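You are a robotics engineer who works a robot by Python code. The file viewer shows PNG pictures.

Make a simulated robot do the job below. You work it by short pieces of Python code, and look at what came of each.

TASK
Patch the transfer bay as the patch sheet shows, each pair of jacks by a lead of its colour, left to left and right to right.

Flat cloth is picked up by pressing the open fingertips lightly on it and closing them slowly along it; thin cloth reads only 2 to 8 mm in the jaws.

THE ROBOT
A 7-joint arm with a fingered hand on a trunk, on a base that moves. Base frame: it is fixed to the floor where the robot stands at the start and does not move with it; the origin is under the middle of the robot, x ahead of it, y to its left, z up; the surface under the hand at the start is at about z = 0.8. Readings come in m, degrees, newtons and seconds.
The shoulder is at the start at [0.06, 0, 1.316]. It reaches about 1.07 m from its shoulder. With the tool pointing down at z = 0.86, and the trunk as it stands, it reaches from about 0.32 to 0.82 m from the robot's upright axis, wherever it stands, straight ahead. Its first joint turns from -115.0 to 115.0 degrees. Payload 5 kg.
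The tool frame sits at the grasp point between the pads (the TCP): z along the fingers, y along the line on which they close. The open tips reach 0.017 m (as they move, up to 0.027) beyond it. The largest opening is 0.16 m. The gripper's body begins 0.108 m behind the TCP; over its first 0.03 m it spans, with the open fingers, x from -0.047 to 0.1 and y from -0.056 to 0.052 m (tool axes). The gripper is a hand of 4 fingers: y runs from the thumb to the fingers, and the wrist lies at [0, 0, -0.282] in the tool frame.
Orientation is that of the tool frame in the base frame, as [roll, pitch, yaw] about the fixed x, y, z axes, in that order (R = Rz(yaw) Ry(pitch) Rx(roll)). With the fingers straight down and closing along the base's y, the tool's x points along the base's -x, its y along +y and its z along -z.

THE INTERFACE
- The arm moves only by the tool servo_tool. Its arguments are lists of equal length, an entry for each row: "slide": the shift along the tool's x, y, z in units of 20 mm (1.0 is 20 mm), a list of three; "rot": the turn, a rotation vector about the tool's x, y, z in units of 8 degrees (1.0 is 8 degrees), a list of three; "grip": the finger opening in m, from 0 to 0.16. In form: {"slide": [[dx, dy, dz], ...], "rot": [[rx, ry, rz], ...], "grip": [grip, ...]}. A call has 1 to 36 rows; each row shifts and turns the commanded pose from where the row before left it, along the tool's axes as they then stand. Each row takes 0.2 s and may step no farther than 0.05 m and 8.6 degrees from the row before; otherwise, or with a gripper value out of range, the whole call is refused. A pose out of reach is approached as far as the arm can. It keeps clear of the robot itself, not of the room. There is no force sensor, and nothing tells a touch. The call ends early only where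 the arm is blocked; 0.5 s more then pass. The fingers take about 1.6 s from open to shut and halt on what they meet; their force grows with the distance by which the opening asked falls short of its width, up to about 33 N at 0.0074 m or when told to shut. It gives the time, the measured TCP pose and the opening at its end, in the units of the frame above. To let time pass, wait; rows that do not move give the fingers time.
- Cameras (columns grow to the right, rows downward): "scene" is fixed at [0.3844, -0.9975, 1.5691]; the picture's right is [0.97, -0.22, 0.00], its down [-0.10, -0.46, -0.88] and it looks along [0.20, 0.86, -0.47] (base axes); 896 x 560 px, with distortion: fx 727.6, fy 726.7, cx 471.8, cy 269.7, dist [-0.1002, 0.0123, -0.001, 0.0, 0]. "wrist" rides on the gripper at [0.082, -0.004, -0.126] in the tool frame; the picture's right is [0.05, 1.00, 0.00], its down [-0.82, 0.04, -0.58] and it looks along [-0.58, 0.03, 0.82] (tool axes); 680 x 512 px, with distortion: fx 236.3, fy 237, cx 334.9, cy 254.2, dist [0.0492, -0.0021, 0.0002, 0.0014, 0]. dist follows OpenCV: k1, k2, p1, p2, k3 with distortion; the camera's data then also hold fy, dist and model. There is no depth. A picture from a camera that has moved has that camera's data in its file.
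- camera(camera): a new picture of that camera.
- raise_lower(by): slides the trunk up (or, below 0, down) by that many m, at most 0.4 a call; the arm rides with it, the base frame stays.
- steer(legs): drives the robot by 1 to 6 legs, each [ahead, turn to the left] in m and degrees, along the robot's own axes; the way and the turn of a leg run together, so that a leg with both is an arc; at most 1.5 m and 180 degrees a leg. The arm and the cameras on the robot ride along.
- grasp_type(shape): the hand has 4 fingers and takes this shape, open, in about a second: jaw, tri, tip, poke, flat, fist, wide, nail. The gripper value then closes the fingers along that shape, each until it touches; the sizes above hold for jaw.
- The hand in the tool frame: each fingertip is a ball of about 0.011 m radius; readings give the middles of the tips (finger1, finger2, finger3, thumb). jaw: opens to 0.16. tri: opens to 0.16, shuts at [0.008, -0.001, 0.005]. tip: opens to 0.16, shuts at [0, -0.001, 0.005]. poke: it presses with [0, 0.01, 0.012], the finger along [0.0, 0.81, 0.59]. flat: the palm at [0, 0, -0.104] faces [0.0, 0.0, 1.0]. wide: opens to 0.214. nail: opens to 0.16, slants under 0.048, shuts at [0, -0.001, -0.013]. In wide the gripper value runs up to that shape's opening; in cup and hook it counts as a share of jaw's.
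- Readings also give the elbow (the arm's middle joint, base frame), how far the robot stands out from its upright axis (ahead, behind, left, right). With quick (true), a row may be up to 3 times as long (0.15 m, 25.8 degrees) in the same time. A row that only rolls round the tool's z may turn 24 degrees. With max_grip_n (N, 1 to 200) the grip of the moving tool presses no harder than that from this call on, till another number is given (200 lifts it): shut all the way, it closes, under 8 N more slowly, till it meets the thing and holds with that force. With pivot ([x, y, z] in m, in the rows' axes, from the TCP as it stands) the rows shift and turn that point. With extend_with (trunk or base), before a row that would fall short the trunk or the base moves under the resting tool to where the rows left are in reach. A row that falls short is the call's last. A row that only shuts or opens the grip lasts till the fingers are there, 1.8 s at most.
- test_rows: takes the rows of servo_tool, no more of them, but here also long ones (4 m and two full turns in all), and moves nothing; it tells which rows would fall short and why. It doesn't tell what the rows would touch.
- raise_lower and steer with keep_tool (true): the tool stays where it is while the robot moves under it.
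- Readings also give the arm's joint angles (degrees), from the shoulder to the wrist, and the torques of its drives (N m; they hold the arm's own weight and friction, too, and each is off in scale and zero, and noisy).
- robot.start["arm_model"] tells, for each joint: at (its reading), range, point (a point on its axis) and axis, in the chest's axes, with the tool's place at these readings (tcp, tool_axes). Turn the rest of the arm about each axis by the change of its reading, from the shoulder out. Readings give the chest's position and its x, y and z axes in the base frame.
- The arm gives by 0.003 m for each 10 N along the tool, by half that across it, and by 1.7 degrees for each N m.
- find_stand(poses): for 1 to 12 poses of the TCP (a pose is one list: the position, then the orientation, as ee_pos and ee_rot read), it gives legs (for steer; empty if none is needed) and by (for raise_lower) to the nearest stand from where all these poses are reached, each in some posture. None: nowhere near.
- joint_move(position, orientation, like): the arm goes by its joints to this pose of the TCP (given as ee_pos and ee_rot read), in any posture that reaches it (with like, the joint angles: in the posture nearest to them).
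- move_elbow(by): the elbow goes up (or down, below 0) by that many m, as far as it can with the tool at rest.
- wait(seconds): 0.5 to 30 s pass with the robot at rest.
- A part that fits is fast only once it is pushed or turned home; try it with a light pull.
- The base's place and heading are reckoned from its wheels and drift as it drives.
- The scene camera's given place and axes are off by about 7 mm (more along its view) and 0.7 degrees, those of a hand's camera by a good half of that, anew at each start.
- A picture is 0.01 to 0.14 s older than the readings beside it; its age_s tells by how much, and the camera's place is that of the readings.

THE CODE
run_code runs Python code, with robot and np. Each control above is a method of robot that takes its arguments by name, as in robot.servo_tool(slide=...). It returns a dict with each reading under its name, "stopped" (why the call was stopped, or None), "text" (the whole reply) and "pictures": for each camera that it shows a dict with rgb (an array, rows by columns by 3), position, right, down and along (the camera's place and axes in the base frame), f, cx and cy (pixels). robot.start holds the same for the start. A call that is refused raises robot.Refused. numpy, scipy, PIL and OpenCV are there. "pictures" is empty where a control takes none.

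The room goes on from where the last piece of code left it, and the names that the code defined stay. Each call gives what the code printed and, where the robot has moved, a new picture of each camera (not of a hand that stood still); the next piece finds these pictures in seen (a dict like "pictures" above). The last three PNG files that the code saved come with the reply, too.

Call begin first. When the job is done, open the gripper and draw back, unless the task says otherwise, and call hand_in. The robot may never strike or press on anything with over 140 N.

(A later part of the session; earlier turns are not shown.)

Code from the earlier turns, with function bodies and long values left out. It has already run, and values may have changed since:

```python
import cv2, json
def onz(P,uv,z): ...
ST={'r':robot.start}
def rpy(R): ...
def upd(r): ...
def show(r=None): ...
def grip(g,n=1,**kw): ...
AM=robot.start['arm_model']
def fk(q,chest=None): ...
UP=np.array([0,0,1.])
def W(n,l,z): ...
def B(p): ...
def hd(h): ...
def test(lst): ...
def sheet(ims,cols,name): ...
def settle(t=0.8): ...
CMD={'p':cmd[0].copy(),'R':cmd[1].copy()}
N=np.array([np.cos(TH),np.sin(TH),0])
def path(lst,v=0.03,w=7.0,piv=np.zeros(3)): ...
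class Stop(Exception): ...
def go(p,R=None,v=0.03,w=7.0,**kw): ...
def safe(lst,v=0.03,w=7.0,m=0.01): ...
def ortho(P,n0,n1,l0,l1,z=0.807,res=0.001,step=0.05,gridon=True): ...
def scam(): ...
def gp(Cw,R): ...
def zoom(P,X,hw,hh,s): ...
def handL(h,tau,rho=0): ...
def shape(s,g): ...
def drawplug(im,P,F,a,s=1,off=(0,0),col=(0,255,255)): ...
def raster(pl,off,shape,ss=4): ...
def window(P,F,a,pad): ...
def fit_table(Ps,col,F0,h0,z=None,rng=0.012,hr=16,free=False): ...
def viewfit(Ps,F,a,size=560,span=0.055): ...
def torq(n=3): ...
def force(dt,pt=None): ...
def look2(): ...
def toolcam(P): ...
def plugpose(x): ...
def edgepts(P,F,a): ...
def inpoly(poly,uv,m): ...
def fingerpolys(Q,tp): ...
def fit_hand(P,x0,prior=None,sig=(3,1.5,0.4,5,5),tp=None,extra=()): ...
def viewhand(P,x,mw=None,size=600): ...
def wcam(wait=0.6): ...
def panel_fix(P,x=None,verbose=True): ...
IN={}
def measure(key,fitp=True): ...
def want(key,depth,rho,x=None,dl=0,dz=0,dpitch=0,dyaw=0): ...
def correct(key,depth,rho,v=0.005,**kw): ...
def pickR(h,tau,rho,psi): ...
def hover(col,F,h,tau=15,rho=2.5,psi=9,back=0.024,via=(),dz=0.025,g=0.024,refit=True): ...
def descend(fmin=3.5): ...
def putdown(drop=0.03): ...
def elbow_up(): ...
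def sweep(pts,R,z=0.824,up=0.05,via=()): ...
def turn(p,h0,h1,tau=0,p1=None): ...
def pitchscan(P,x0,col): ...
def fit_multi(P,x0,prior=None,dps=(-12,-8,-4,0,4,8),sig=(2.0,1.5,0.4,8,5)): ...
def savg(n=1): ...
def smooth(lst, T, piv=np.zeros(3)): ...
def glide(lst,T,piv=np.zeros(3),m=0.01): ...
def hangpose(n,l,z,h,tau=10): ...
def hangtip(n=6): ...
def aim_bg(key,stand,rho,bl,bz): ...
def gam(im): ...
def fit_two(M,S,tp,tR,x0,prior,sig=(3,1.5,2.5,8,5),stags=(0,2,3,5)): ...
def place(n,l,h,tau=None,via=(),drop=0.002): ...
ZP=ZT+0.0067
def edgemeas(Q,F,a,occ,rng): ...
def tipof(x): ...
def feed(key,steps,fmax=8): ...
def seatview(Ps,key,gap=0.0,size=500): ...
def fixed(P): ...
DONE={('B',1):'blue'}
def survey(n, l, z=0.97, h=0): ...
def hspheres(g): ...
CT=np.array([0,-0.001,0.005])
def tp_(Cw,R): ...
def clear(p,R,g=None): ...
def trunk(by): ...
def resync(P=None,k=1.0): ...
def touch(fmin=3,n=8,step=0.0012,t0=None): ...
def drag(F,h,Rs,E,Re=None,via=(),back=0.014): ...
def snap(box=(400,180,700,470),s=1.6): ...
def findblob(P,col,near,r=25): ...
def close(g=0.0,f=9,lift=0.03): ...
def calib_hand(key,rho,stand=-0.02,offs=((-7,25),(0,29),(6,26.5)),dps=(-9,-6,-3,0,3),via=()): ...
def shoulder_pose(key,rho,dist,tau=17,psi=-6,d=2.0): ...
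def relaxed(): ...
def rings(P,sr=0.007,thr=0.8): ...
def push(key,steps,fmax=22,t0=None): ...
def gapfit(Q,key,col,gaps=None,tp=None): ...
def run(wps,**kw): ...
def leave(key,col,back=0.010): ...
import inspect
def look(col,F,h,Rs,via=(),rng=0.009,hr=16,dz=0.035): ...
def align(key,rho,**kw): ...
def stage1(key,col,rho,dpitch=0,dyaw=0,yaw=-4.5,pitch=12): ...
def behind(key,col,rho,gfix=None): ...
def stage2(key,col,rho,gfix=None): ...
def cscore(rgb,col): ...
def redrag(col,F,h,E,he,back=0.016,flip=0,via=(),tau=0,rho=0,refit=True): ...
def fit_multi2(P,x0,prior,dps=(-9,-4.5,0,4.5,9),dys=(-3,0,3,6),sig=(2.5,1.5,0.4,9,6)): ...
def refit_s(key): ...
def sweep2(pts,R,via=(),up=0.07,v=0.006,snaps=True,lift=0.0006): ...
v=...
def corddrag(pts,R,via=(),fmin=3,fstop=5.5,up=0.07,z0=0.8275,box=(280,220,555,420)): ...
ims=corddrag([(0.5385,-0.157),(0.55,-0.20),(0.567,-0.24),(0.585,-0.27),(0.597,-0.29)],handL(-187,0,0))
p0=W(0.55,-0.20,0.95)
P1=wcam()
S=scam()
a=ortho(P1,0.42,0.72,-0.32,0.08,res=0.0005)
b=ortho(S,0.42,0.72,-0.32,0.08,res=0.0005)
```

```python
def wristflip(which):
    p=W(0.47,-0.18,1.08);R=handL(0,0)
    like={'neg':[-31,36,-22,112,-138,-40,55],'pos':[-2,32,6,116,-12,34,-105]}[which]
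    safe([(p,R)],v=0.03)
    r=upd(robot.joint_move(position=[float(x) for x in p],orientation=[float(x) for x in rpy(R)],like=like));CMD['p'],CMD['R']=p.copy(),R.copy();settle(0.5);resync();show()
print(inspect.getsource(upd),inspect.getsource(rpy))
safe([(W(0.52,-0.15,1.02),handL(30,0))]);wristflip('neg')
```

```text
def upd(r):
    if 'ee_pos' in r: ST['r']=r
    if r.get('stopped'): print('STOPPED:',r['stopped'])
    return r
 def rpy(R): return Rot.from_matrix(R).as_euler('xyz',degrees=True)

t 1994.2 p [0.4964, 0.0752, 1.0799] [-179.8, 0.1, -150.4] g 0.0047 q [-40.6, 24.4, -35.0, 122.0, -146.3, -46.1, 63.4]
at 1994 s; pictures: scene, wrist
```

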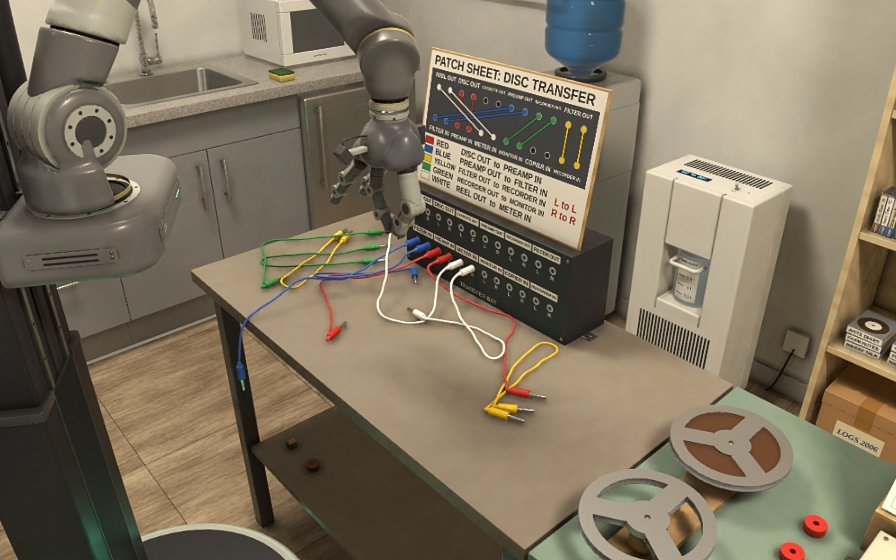

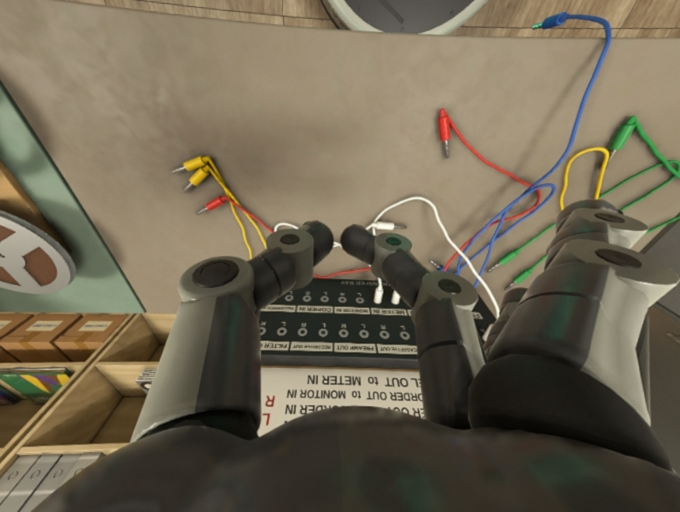

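```python
elbow_up();resync()
ims=corddrag([(0.6225,-0.1325),(0.59,-0.16),(0.55,-0.185),(0.51,-0.21),(0.48,-0.23)],handL(37,0,0),via=[(W(0.58,-0.15,0.96),handL(37,0))],z0=0.829,fstop=5)
sheet(ims,3,'o.png');show()
```

```text
z 0.8278 0.827 [0.1 0.5 0.2]
  z 0.8266 0.8261 [0.1 0.1 0.6]
  z 0.8254 0.8235 [0.4 0.6 0.8]
  z 0.8242 0.8226 [0.3 0.  0.3]
  z 0.823 0.8221 [0.3 0.3 0.4]
  z 0.8218 0.8205 [0.3 0.6 0.5]
  z 0.8206 0.8186 [ 0.6 -0.1  0.9]
  z 0.8194 0.8184 [-0.1  0.2  1.6]
  z 0.8182 0.8183 [ 0.  -0.3  4.8]
  at (0.59, -0.16) [1.8 1.7 7.8] 0.8195
  at (0.55, -0.185) [3.4 1.  9. ] 0.8188
  at (0.51, -0.21) [ 3.1 -0.  13.5] 0.8203
  at (0.48, -0.23) [ 2.8  1.5 13.1] 0.8194
t 2028.7 p [0.5334, 0.0376, 0.8882] [179.9, 0.1, -113.4] g 0.003 q [-18.2, 49.3, -15.7, 113.8, -139.3, -24.9, 5.0]
at 2029 s; pictures: scene, wrist, o.png
```

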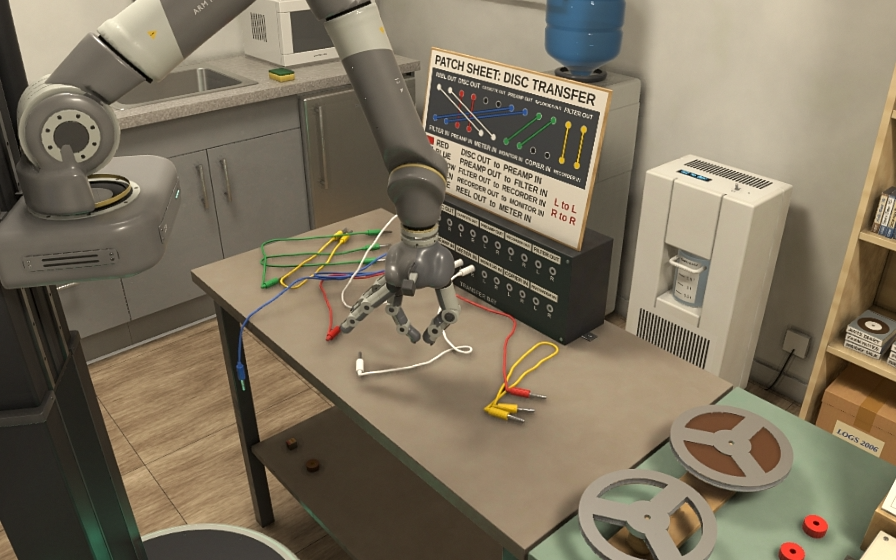

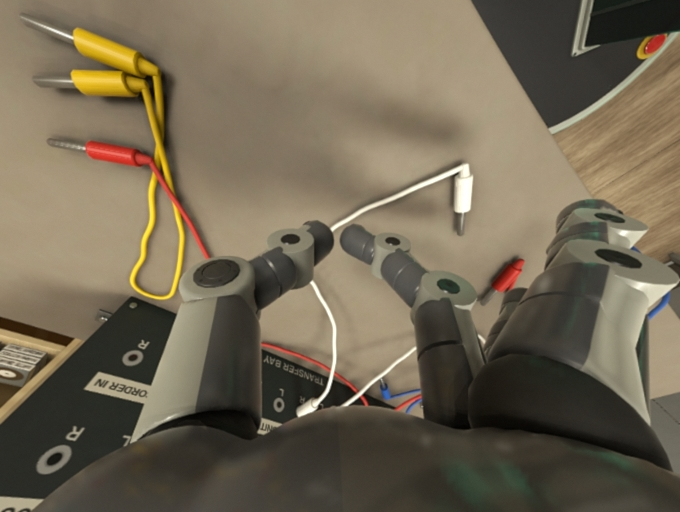

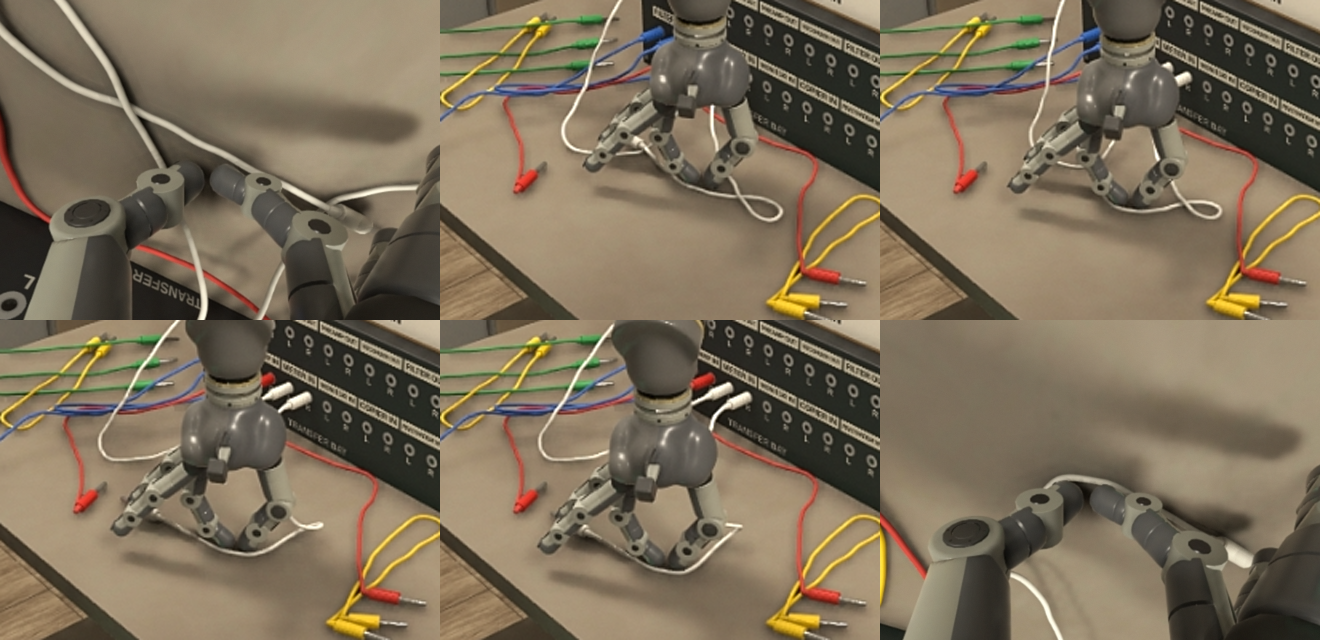

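```python
P=wcam(0);F0=onz(P,(463,210),ZP);F0=np.array(F0).reshape(-1)[:3];T0=np.array(onz(P,(460,235),ZP)).reshape(-1)[:3];d=B(T0-F0);h0=np.degrees(np.arctan2(d[1],d[0]));print(B(F0),h0)
F,h,c,a=fit_table([P],'white',F0,h0,rng=0.009,hr=16);print(B(F),h,c)
F,h,v=redrag('white',F,h,(0.44,-0.105),105)
sheet(v,2,'v.png');show()
```

```text
[ 0.416  -0.129   0.8072] 51.57943961588481
[ 0.4162 -0.1306  0.8072] 54.564206950259944 -2.7101857396056337
look [ 0.4162 -0.1324  0.8072] 54.6 -2.08
Traceback (most recent call last):
  File "code66", line 8, in drag
    go(*tp_(C+UP*0.001,Rs),v=0.006);ok=touch(3,7);zc=(CMD['p']+Rs@CT)[2];P1=wcam(0)
                                       ~~~~~^^^^^
  File "code64", line 8, in touch
    go(CMD['p']-UP*step);f=force(torq(2)-t0,CMD['p']);print('  z',round(CMD['p'][2],4),ST['r']['ee_pos'][2],f.round(1))
                           ~~~~~^^^^^^^^^^^^^^^^^^^^^
  File "code24", line 6, in force
    p,R,pts,axs=fk(ST['r']['joint angles']);pt=pinch() if pt is None else pt
                ~~^^^^^^^^^^^^^^^^^^^^^^^^^
  File "code4", line 11, in fk
    T=T@T0;return T[:3,3],T[:3,:3],np.array(pts),np.array(axs)
      ~^~~
ValueError: matmul: Input operand 1 has a mismatch in its core dimension 0, with gufunc signature (n?,k),(k,m?)->(n?,m?) (size 3 is different from 4)
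at 2036 s; pictures: scene, wrist
```

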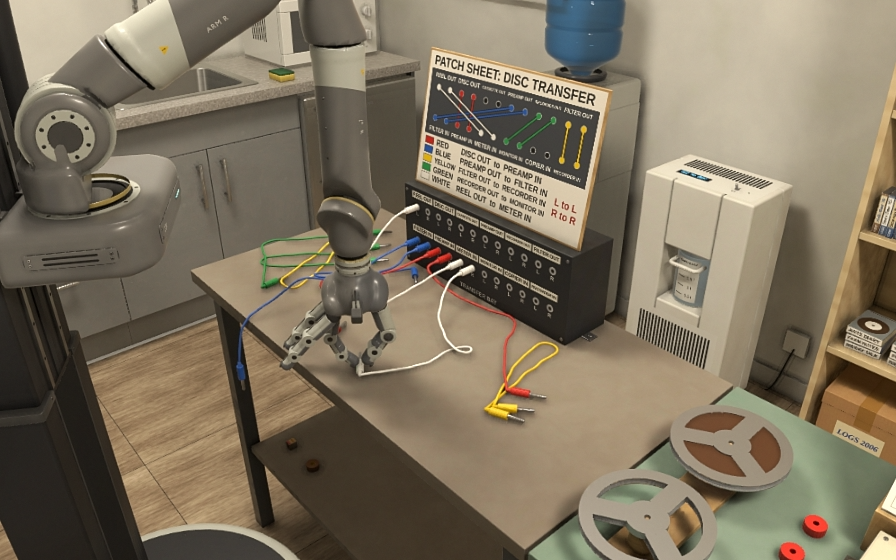

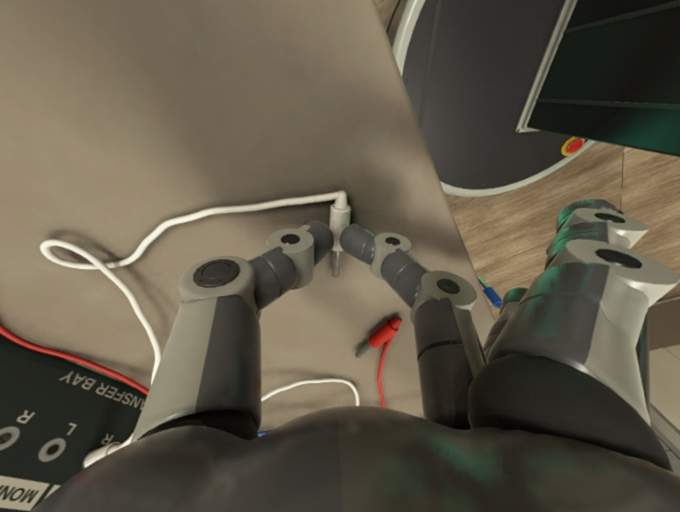

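```python
T0=np.eye(4);T0[:3,:3]=np.array(AM['tool_axes']).T;T0[:3,3]=AM['tcp']
print(fk(ST['r']['joint angles'])[0],ST['r']['ee_pos'])
def guess(P,uvF,uvT,col,rng=0.009,hr=16):
    F_=np.array(onz(P,uvF,ZP)).reshape(-1)[:3];T_=np.array(onz(P,uvT,ZP)).reshape(-1)[:3];d=B(T_-F_);h_=np.degrees(np.arctan2(d[1],d[0]))
    F_,h_,c,a=fit_table([P],col,F_,h_,rng=rng,hr=hr);print('guess',B(F_),round(h_,1),round(c,2));return F_,h_
go(CMD['p']+UP*0.03,v=0.008)
F,h,v=redrag('white',F,h,(0.44,-0.105),105)
sheet(v,2,'v.png');show()
```

```text
[0.4271 0.0763 0.8272] [0.4259, 0.0764, 0.8269]
look [ 0.4162 -0.1323  0.8072] 54.5 -2.08
  z 0.8253 0.8262 [ 0.6 -0.3 -0.8]
  z 0.8241 0.8238 [ 0.6 -0.1  1.2]
  z 0.8229 0.8236 [1.1 0.3 1.1]
  z 0.8217 0.8227 [ 1.5 -0.9  2.5]
  z 0.8205 0.8219 [ 1.3 -1.4  3.6]
after [ 0.4353 -0.0899  0.8072] 102.5 -2.05
t 2061.3 p [0.4321, 0.1272, 0.8803] [179.8, 0.0, -45.7] g 0.0029 q [-27.1, 45.4, -8.5, 127.2, -139.7, -11.4, -57.5]
at 2061 s; pictures: scene, wrist, v.png
```

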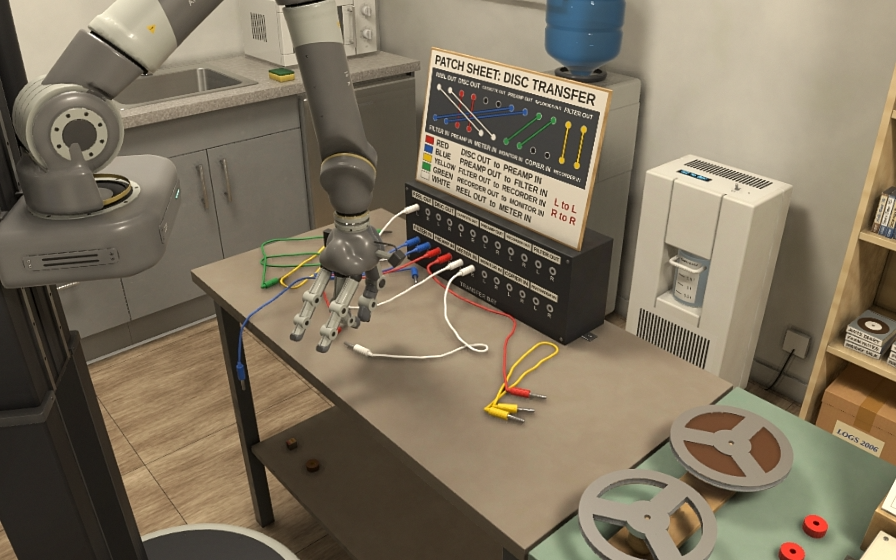

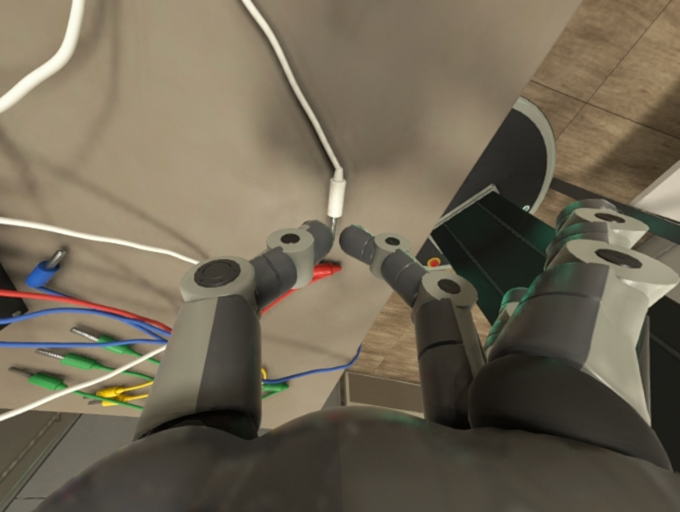

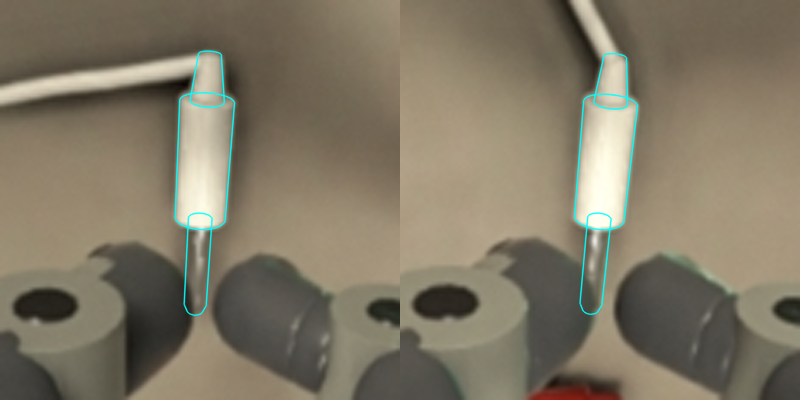

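```python
def calib2(key,rho,via=()):
    Ps=[]
    for i,(dl,dz) in enumerate(((-9,25),(-2,29),(3,26.5),(-18,12),(-20,4))):
        tgt=aim_bg(key,-0.02,rho,dl*0.001,dz*0.001)
        if i==0: safe(list(via)+[tgt],v=0.015,w=5,m=0.004);P=wcam(0.6);resync(P,0.9)
        go(*tgt,v=0.007);Ps.append(wcam(0.6))
    if ST['r']['grip_width']<0.002: raise Stop('plug lost')
    Mx=dict(Ps[-1]);Mx['rgb']=np.max([P['rgb'] for P in Ps[:3]],0);Mx.pop('_lin',None)
    Mn=dict(Ps[-1]);Mn['rgb']=np.min([P['rgb'] for P in Ps[3:]],0);Mn.pop('_lin',None)
    x0=IN['x'].copy();x0[3]-=2;x0[0]-=0.7;v=[];xs=[]
    for M in (Mx,Mn):
        x,info,mw=fit_multi2(M,x0,x0);print('x',x.round(2),info);xs.append(x);v+=[gam(viewhand(M,x,mw,450)),gam(zoom(toolcam(M),plugpose(x)[0]-plugpose(x)[1]*0.008,50,50,4.5)[0])]
    IN['xs']=xs;IN['Ms']=(Mx,Mn);d=np.linalg.norm(tipof(xs[0])-tipof(xs[1]))*1000;print('tip diff',round(d,1),'w',ST['r']['grip_width']);IN['x']=np.mean(xs,0);IN['agree']=d<1.5
    return v
def pick(col,F,h,back=0.026,psi=8,refit=False,lift=0.035,via=()):
    v=hover(col,F,h,tau=10,rho=1.8,psi=psi,back=back,refit=refit,g=0.023,via=via)
    v+=descend(4);v+=close(lift=lift)
    return v
key=('T',2);rho=30;SKIP={key}
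v=pick('white',F,h);sheet(v,3,'o.png')
if ST['r']['grip_width']>0.003:
    glide([gp(W(0.48,-0.07,0.88),handL(98,2,4)),gp(W(0.555,0.0,0.94),handL(65,0,8))],7,m=0.004);print(ST['r']['grip_width'])
    glide([gp(W(0.62,0.045,0.975),handL(32,3,20)),gp(W(0.648,0.054,0.98),handL(5,8,29))],6,m=0.004);print(ST['r']['grip_width'])
    v=calib2(key,rho);sheet(v,4,'v.png')
show()
```

```text
fit [ 0.4353 -0.0899  0.8072] 102.5 0 shift [0. 0. 0.] off [ 2.0094  1.6381 -0.9723] [-16.1, 55.6, -3.4, 117.0, -140.4, -20.5, -64.5]
  z 0.813 cmd 0.8145 f [-0.2 -0.4 -0.3]
  z 0.8131 cmd 0.8133 f [ 0.2  0.  -0.3]
  z 0.8115 cmd 0.8121 f [-0.   0.4  2.2]
  z 0.8115 cmd 0.8109 f [0.2 1.8 5.7]
pinch-aim [ 0.5 -0.1 -2. ]
  cands [(46.0, 26.7, 11.1), (46.0, 26.8, 11.1), (45.8, 26.7, 11.1)]
width 0.0104 0.0059 x [26.69 -0.91  6.06 11.05 -5.66] {0: (5.0, -0.19), 1: (3.0, -0.01), 2: (15.5, 0.2), 3: (11.0, -0.09), 4: (1.0, -0.37), 5: (6.7, 0.13)}
0.0059
0.0059
  cands [(46.1, 25.8, 10.4, -4.9), (46.1, 25.8, 10.4, -4.9), (46.0, 25.8, 10.4, -4.9), (46.0, 25.8, 10.4, -4.9), (46.0, 25.8, 10.4, -4.9), (45.7, 25.8, 10.4, -4.9)]
x [25.81 -0.99  5.92 10.36 -4.87] {0: (6.0, -0.37), 1: (2.0, -0.49), 2: (16.9, -0.1), 3: (9.8, -0.19), 4: (3.0, -0.6), 5: (8.5, 0.12)}
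  cands [(57.5, 25.5, 10.3, -4.8), (57.4, 25.5, 10.3, -4.8), (57.3, 25.5, 10.3, -4.8), (57.3, 25.5, 10.3, -4.8), (57.3, 25.5, 10.3, -4.8), (57.3, 25.5, 10.3, -4.8)]
x [25.49 -1.06  5.84 10.29 -4.75] {0: (6.0, -0.4), 1: (4.0, -0.48), 2: (20.0, -0.03), 3: (11.0, -0.21), 4: (3.0, -0.32), 5: (9.0, 0.11)}
tip diff 0.3 w 0.0059
t 2102.6 p [0.5583, 0.3656, 0.9559] [149.5, 12.2, -151.0] g 0.0059 q [-35.5, 53.3, -17.3, 97.1, -93.3, -55.9, 39.7]
at 2103 s; pictures: scene, wrist, o.png, v.png
```

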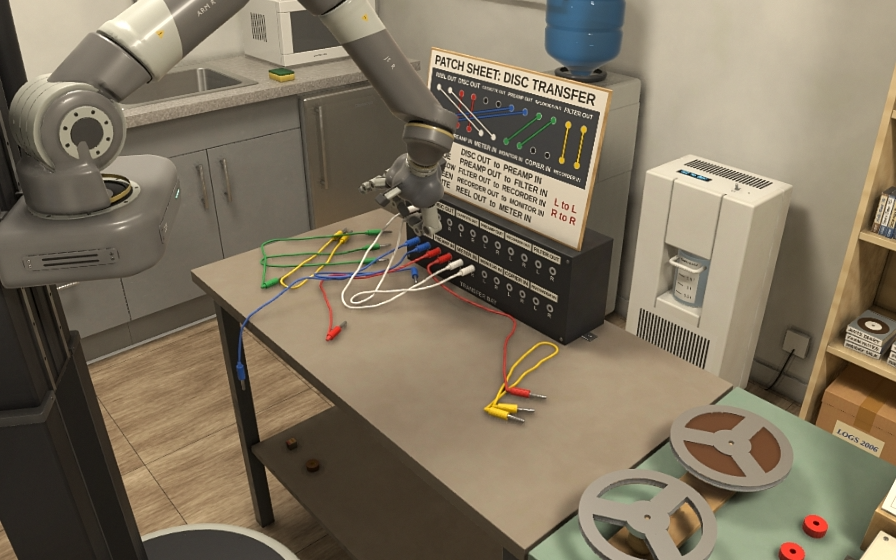

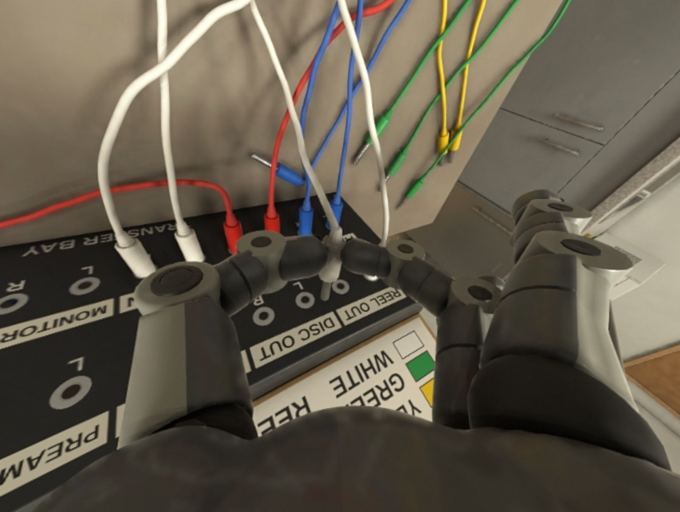

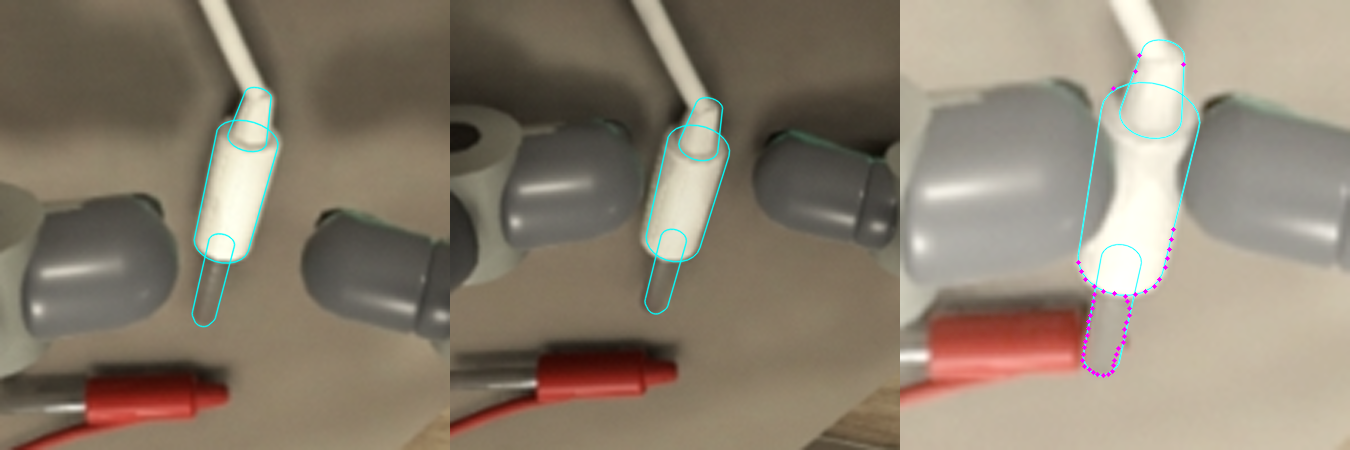

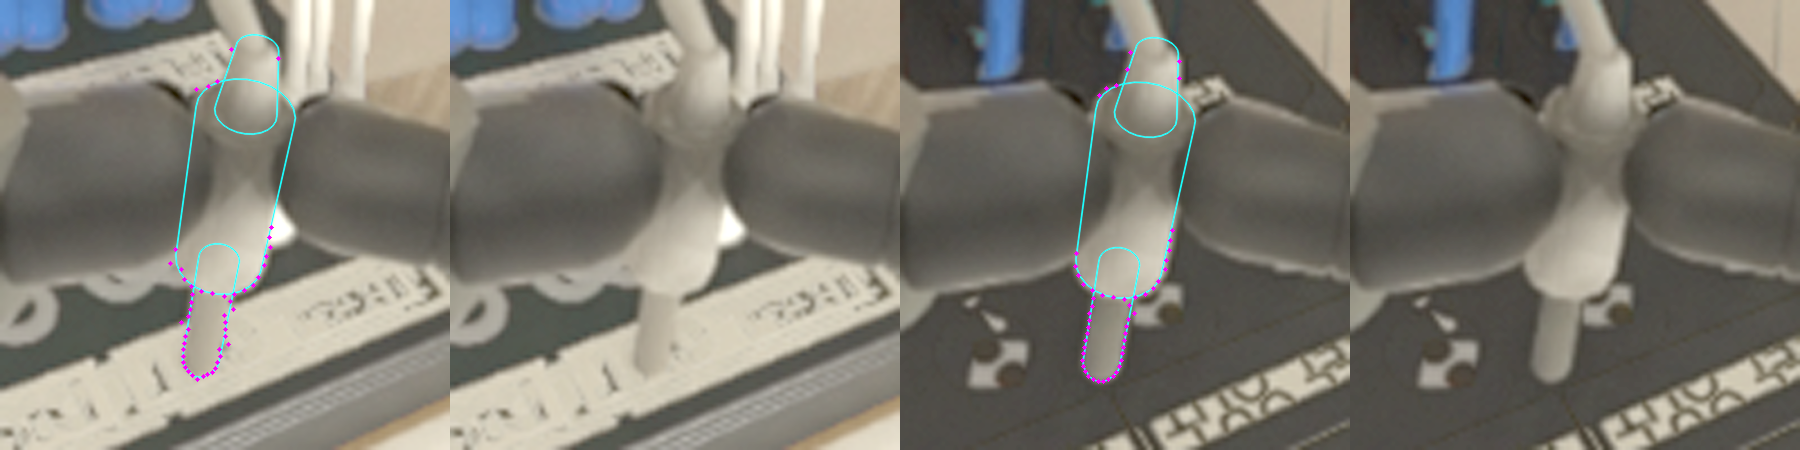

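```python
def seat1(key,col,rho,**kw):
    ok,v=stage1(key,col,rho,**kw);v=[v[0],v[-1]]
    if not ok: return False,v
    x,d=refit_s(key)
    if d<8 and clear(IN['p'],IN['R'])[0][0]>0.0075:
        IN['x']=x;grip(0.0,max_grip_n=15);IN['t0']=torq(3);v+=feed(key,[2,2],fmax=5.5)[-1:];x,d=refit_s(key)
    IN['depth']=d
    if d<6.5: print('TOO SHALLOW');return False,[gam(i) for i in v]
    go(CMD['p']-N*0.0012);grip(0.013,max_grip_n=200);P=wcam();Q=fixed(P);print('gapfit',gapfit(Q,key,col))
    return True,[gam(i) for i in v]+seatview([Q],key,gap=0.020,size=450)
ok,v=seat1(key,'white',rho,yaw=-4.5,pitch=9)
sheet(v,4,'v.png');print(ok)
```

```text
rings T3 T6  corr [-0.47  0.37  0.14] rms 0.02
  x [25.65 -1.02  5.88 10.33 -4.81] tip-hole [-10.69   0.34   1.44] axis deg [-0.1  0. ] 
  rings T3 T6  corr [-0.27  1.22 -0.87] rms 0.02
  x [25.65 -1.02  5.88 10.33 -4.81] tip-hole [-2.9   0.23 -0.55] axis deg [-0.1  0.1] 
  rings T3 T6  corr [-0.31  1.23 -0.84] rms 0.02
  x [25.65 -1.02  5.88 10.33 -4.81] tip-hole [-2.89  0.26 -0.58] axis deg [-0.1  0.1] 
  rings T3 T6  corr [-0.17  0.22 -0.39] rms 0.02
  x [25.65 -1.02  5.88 10.33 -4.81] tip-hole [-2.99 -1.21  0.52] axis deg [-0.1 -0. ] 
  rings T3 T6  corr [-0.29  1.22  0.13] rms 0.02
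  x [25.65 -1.02  5.88 10.33 -4.81] tip-hole [ 1.43 -0.45 -0.09] axis deg [-0.1 -0.1] 
force [ 0.2 -0.2 -0.2] 0.0059 clear [(20.2, 's3/bay'), (37.0, 's3/sheet')]
  rings T3 T6  corr [-0.08  0.5  -0.74] rms 0.03
  x [25.65 -1.02  5.88 10.33 -4.81] tip-hole [ 4.92 -0.45 -0.18] axis deg [-0.1  0. ] 
force [ 0.1  0.1 -0.7] 0.0059 clear [(16.9, 's3/bay'), (33.6, 's3/sheet')]
  rings T3 T6  corr [-0.17  0.07  0.14] rms 0.01
  x [25.65 -1.02  5.88 10.33 -4.81] tip-hole [ 6.36 -1.09 -0.56] axis deg [-0.1  0. ] 
force [ 0.1  0.5 -0.4] 0.0058 clear [(15.4, 's3/bay'), (32.1, 's3/sheet')]
  rings T3 T6  corr [-0.24  1.04 -0.21] rms 0.03
  x [25.65 -1.02  5.88 10.33 -4.81] tip-hole [ 9.63 -0.64 -0.04] axis deg [-0.1 -0.1] 
force [-0.1  0.1 -1. ] 0.0056 clear [(12.4, 's3/bay'), (28.8, 's3/sheet')]
  rings T3 T6  corr [-0.05  0.96 -0.5 ] rms 0.01
  x [25.65 -1.02  5.88 10.33 -4.81] tip-hole [10.77 -0.98 -1.02] axis deg [-0.2  0. ] 
force [-2.5  0.  -1.1] 0.0046 clear [(11.2, 's3/bay'), (27.6, 's3/sheet')]
  rings T3 T6  corr [-0.25  0.59  0.05] rms 0.01
  x [25.65 -1.02  5.88 10.33 -4.81] tip-hole [11.96 -0.87 -1.44] axis deg [-0.1 -0. ] 
force [-5.2 -0.1 -1.3] 0.0045 clear [(10.2, 's3/bay'), (26.5, 's3/sheet')]
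  rings T3 T6  corr [-0.16  1.02 -0.94] rms 0.03
  x [25.65 -1.02  5.88 10.33 -4.81] tip-hole [14.37 -1.16 -0.29] axis deg [-0.  -0.1] 
force [-3.9  0.3 -1.9] 0.0045 clear [(7.9, 's3/bay'), (24.2, 's3/sheet')]
  rings T3 T6  corr [-0.16  1.02 -0.94] rms 0.03
gap 17.5
refit [23.3 -1.3  4.9 12.1 -2.6] 17.1 depth 12.0
  rings T3 T6  corr [-0.27  0.14  0.15] rms 0.02
gapfit 17.5
True
at 2132 s; pictures: scene, wrist, v.png
```

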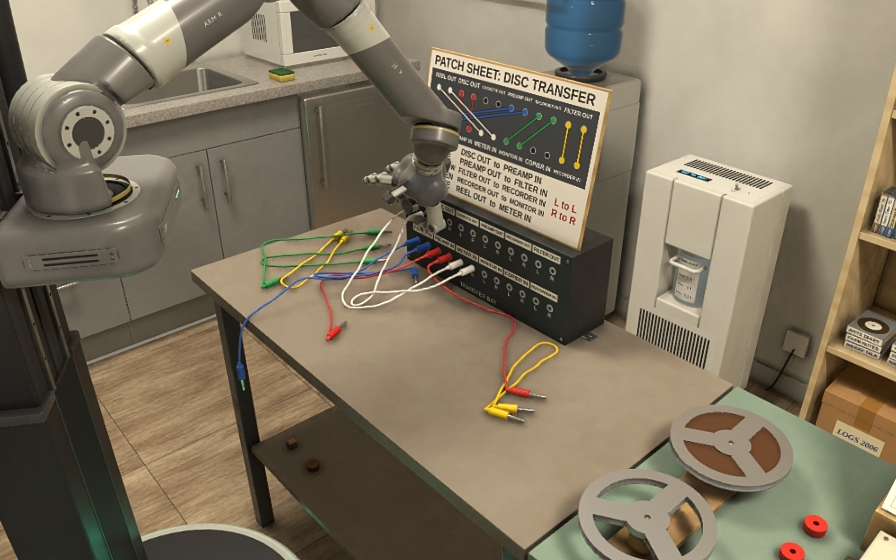

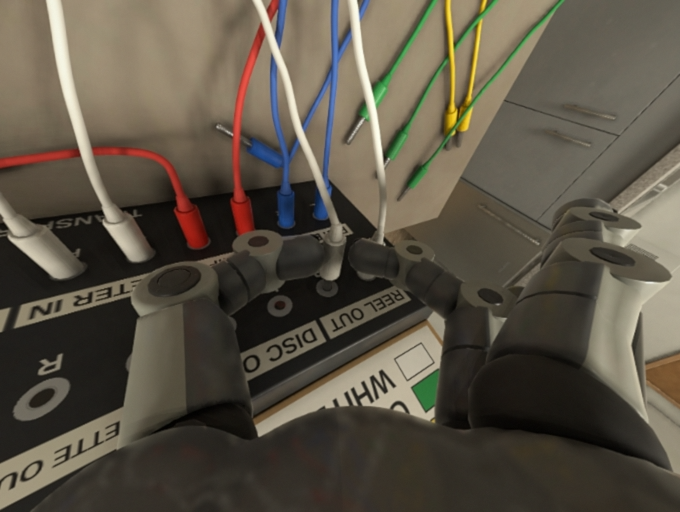

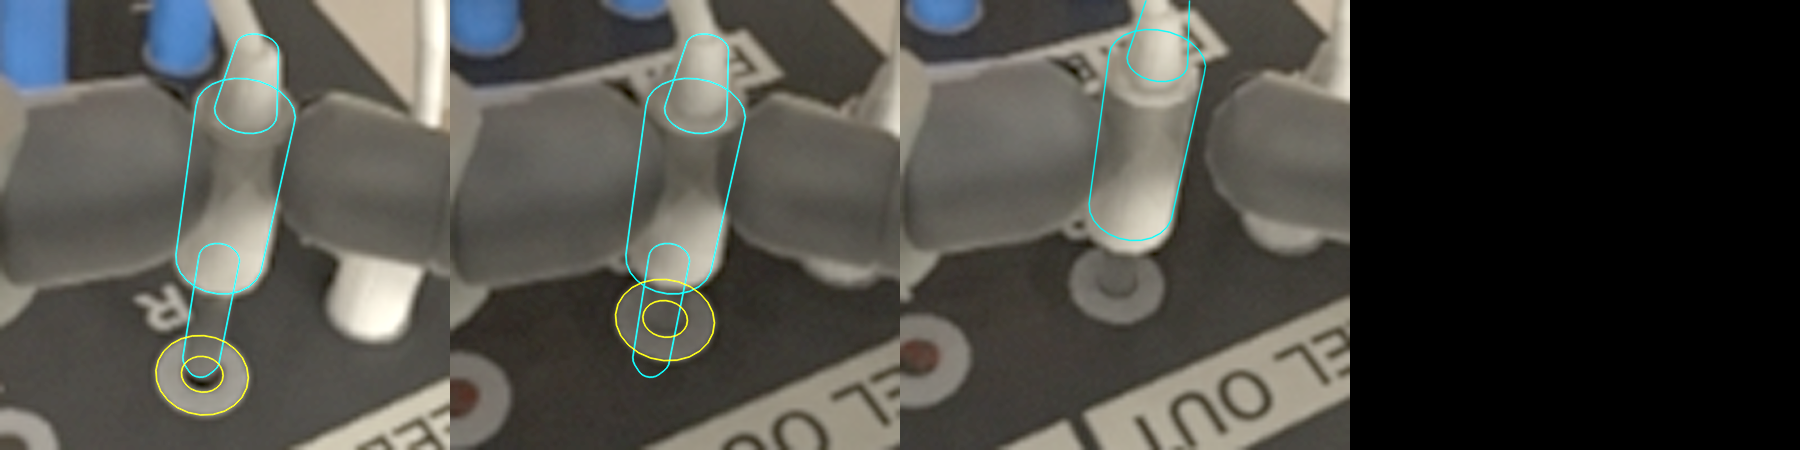

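```python
ok,v=stage2(key,'white',rho,gfix=18.5)
sheet(v,4,'v.png');print(ok,DONE)
```

```text
rings T3 T6  corr [ 0.07  0.76 -0.22] rms 0.02
  rings T3 T6  corr [ 0.51  0.73 -0.53] rms 0.01
gap 15.0 off [ 0.552  -0.2586 -0.2763]
  rings T3 T6  corr [-0.15  0.42 -0.73] rms 0.02
pinch [-58.   -0.8   0.8] 0.0003
  pinch [-56.8  -0.1  -0. ] f [-1.3  0.4 -0.3] w 0.0003 clr [(23, 's3/bay')] 2
  pinch [-54.2  -0.6   0.7] f [-2.9  0.3 -0.1] w 0.0003 clr [(21, 's3/bay')] 2
  pinch [-52.8  -0.9   0.6] f [-6.4 -0.1  0.3] w 0.0003 clr [(19, 's3/bay')] 2
  pinch [-51.8  -0.8  -0. ] f [-9.8  0.6  0.8] w 0.0003 clr [(18, 's3/bay')] 2
  pinch [-51.3  -0.8  -0.4] f [-13.    0.8   1.3] w 0.0004 clr [(18, 's3/bay')] 2
  pinch [-46.3  -0.8   0.1] f [-10.7   0.4   1. ] w 0.0003 clr [(13, 's3/bay')] 2
  pinch [-42.1  -0.7   0.3] f [-8.1  0.3 -0.7] w 0.0002 clr [(9, 's3/bay')] 2
  pinch [-41.1  -0.8   0.4] f [-11.3   0.9  -0.4] w 0.0003 clr [(9, 's3/bay')] 2
  pinch [-41.   -0.7   0.3] f [-15.7  -0.2  -0.1] w 0.0003 clr [(8, 's3/bay')] 2
  rings T6 T7 T8 T9 T10 B7 B8 B9 B10 B11  corr [0.73 1.07 0.03] rms 0.05
gap wrist -0.5 scene -0.5
True {('B', 1): 'blue', ('B', 2): 'blue', ('B', 3): 'red', ('B', 4): 'red', ('B', 5): 'white', ('B', 6): 'white', ('T', 1): 'white', ('T', 2): 'white'}
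at 2160 s; pictures: scene, wrist, v.png
```

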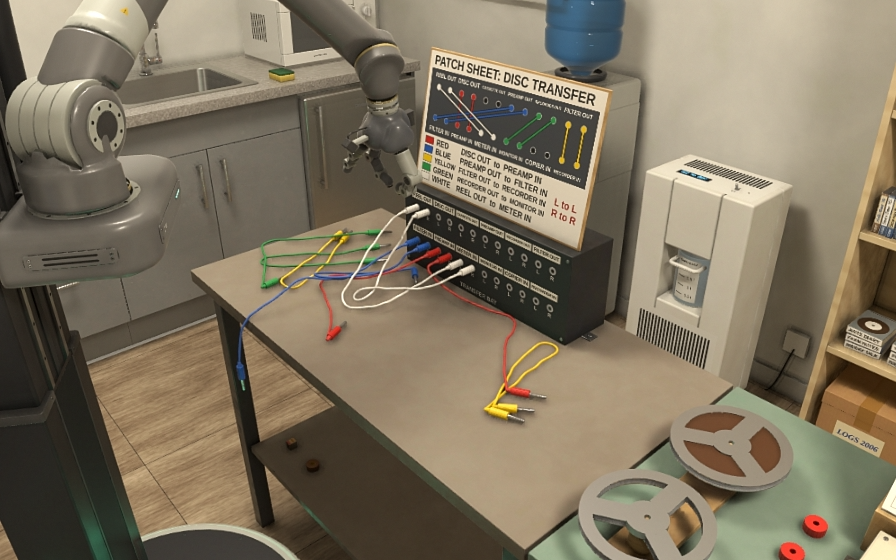

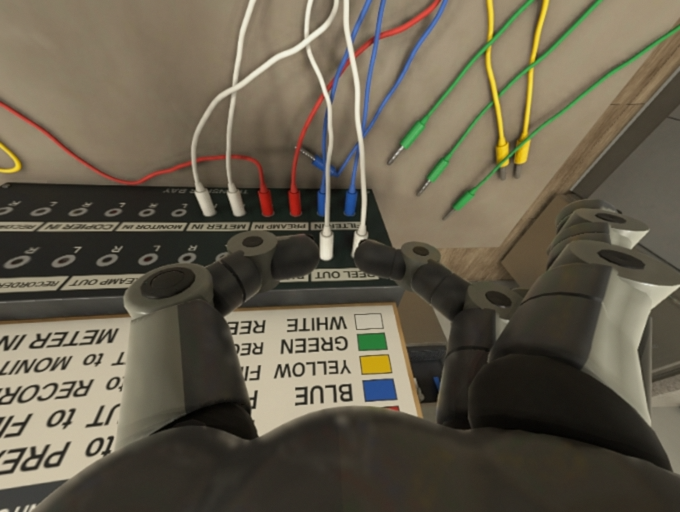

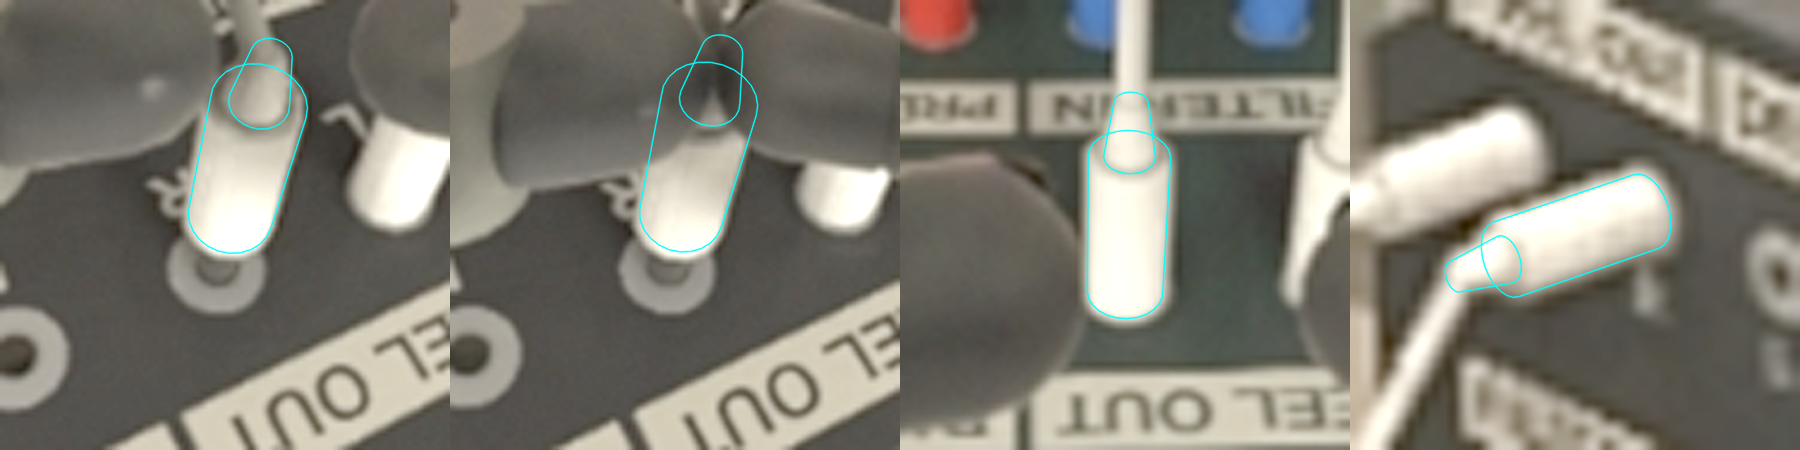

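```python
safe([(W(0.56,0.0,1.05),handL(0,5))]);shape('tip',0.004);wristflip('pos');elbow_up();resync()
safe([(W(0.47,-0.04,0.95),handL(10,0))]);P1=wcam();resync(P1);S=scam()
a=ortho(P1,0.34,0.70,-0.22,0.22,res=0.0005);b=ortho(S,0.34,0.70,-0.22,0.22,res=0.0005)
F,h,c,a_=fit_table([P1],'red',W(0.455,-0.005,ZP),30,rng=0.015,hr=24);print(B(F),h,c)
sheet([gam(a),b],2,'o.png');sheet(viewfit([P1],F,a_,400),1,'v.png');show()
```

```text
t 2176.6 p [0.4976, 0.0766, 1.079] [-179.9, 0.1, -150.3] g 0.0039 q [0.8, 21.0, 12.0, 121.9, -18.4, 43.8, -115.1]
[ 0.4467 -0.0134  0.8072] 25.41625950055006 -1.850531524299567
t 2180.2 p [0.4286, 0.1985, 0.95] [180.0, 0.1, -140.4] g 0.0039 q [-20.6, 35.9, 8.4, 126.1, -20.8, 21.7, -93.3]
at 2180 s; pictures: scene, wrist, o.png, v.png
```

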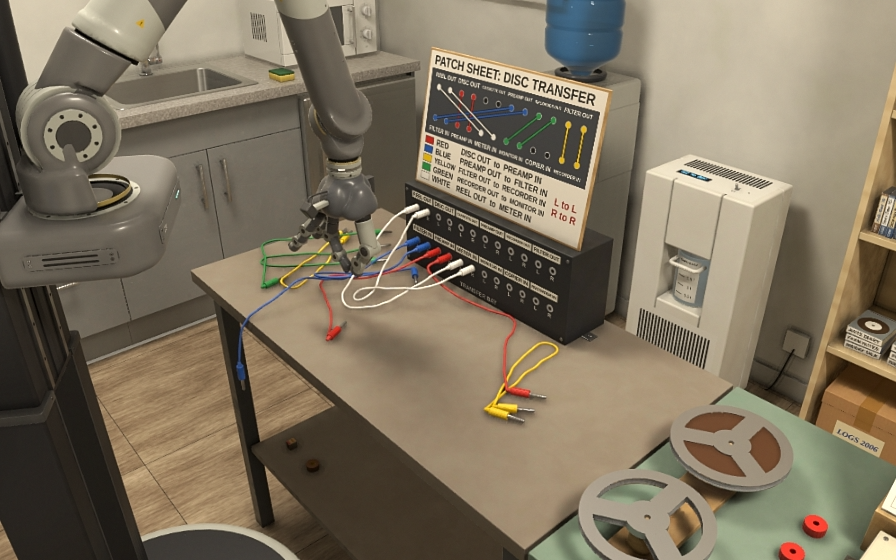

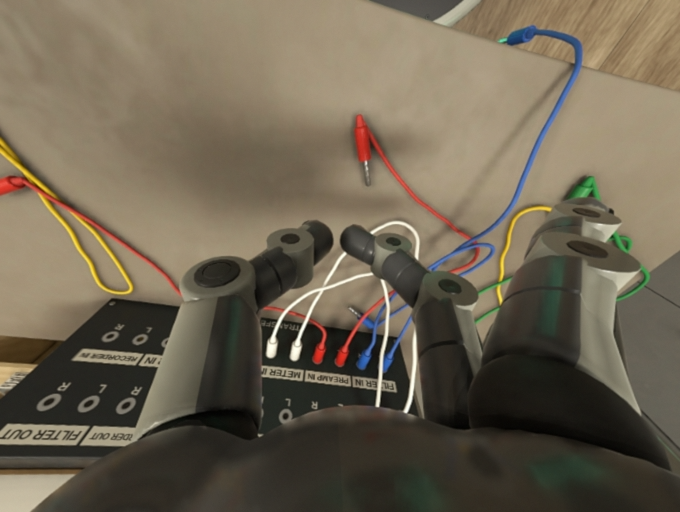

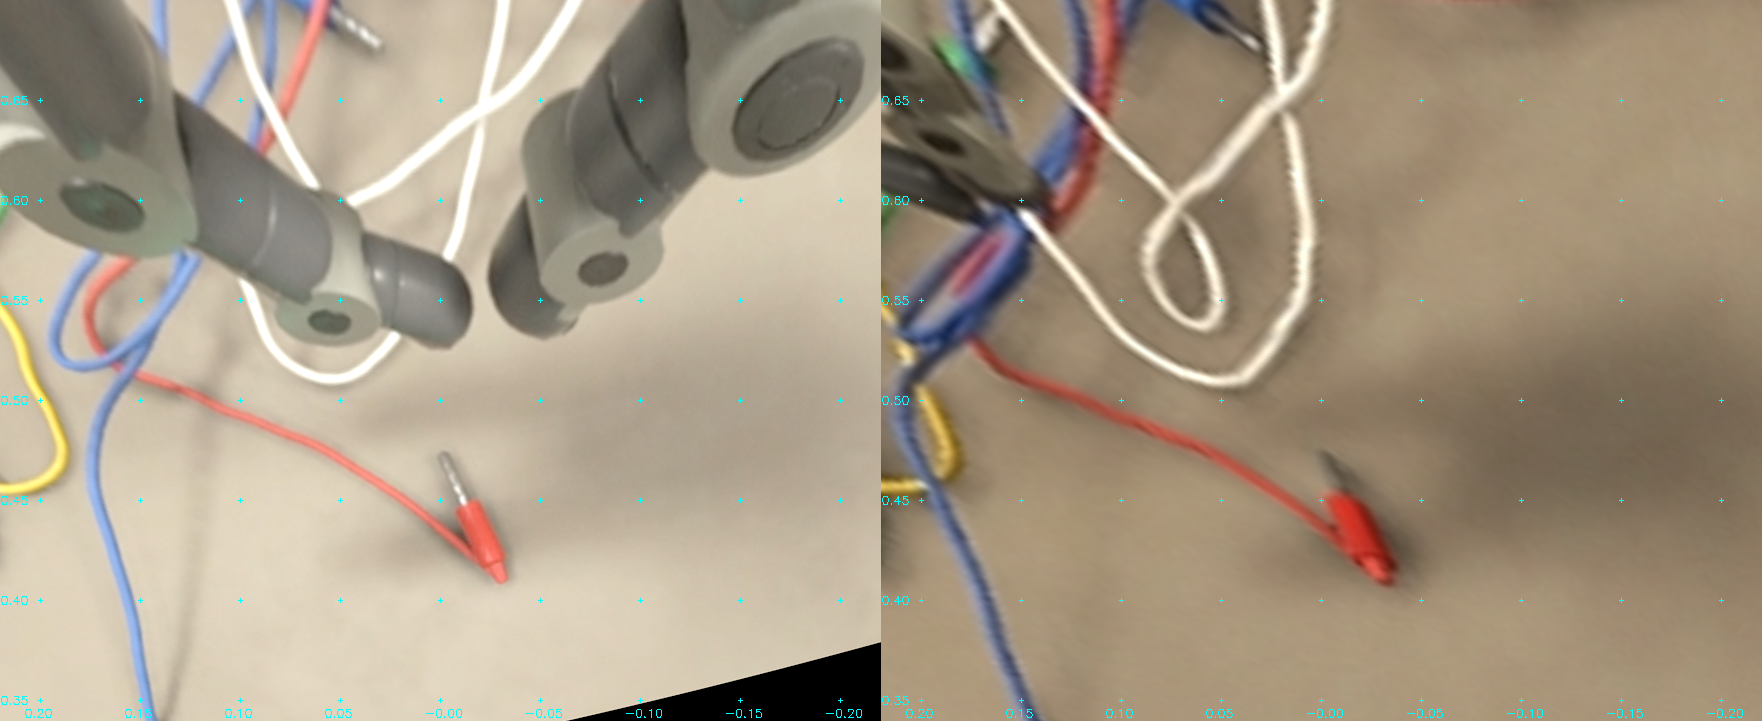

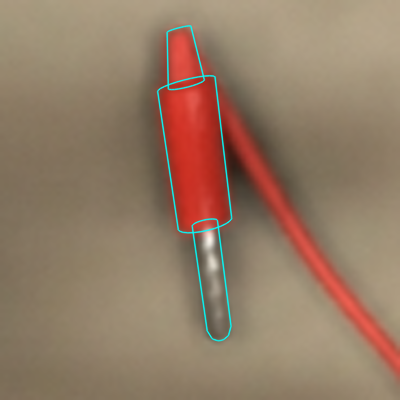

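```python
def drag2(col,F,h,wps,back=0.016,flip=0,via=(),tau=0,rho=0,refit=True,box=(250,200,580,440)):
    if ST['r']['shape']!='tip': shape('tip',0.004)
    Rs=handL(h+flip,tau,rho);F2,h2,c,v=look(col,F,h,Rs,rng=0.006,hr=8,via=via,dz=0.05)
    if refit and c<-0.8 and np.linalg.norm(F2-F)<0.008: F,h=F2,h2
    else: print('keeping prior fit')
    Rs=handL(h+flip,tau,rho);C=F-hd(h)*back;C[2]=0.8205
    L_=[tp_(W(n,l,0.8205),handL(hh+flip,tau,rho)) for n,l,hh in wps];t=test([tp_(C+UP*0.03,Rs),tp_(C,Rs)]+L_)
    if not t.startswith('every'): raise Stop(t)
    safe([tp_(C+UP*0.03,Rs)],m=0.003);resync(None,0.9)
    go(*tp_(C+UP*0.001,Rs),v=0.006);ok=touch(3,7);zc=(CMD['p']+Rs@CT)[2];ims=[]
    for n,l,hh in wps:
        run(path([tp_(W(n,l,zc),handL(hh+flip,tau,rho))],v=0.005,w=2,piv=CT));ims.append(cv2.resize(scam()['rgb'][box[1]:box[3],box[0]:box[2]],(550,400),interpolation=cv2.INTER_CUBIC))
    go(CMD['p']+UP*0.06,v=0.012);n,l,he=wps[-1]
    P=wcam(0.5);F,h,c,a=fit_table([P],col,W(n,l,ZP)+hd(he)*back,he,rng=0.021,hr=24);print('after',B(F),round(h,1),round(c,2))
    sheet(ims,min(3,len(ims)),'o.png');sheet(v+viewfit([P],F,a,400),2,'v.png');return F,h
F,h=drag2('red',F,h,[(0.425,-0.12,5),(0.425,-0.19,-55),(0.43,-0.28,-112)])
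show()
```

```text
look [ 0.4465 -0.014   0.8072] 25.1 -1.42
  z 0.8253 0.8277 [ 0.2 -0.2 -1.3]
  z 0.8241 0.8266 [ 0.3 -0.5 -1.2]
  z 0.8229 0.8254 [ 0.6 -0.4  0.1]
  z 0.8217 0.8252 [ 0.8 -0.7 -0.4]
  z 0.8205 0.8247 [ 0.9 -1.2  1.3]
  z 0.8193 0.8232 [ 0.3 -1.   2.8]
  z 0.8181 0.8228 [ 1.8 -2.4  4.3]
after [ 0.4501 -0.2513  0.8072] -108.9 -1.6
t 2216.5 p [0.511, -0.029, 0.881] [-180.0, 0.1, 97.6] g 0.0048 q [-6.0, 48.1, -10.7, 117.6, 23.6, 19.3, -41.0]
at 2216 s; pictures: scene, wrist, o.png, v.png
```

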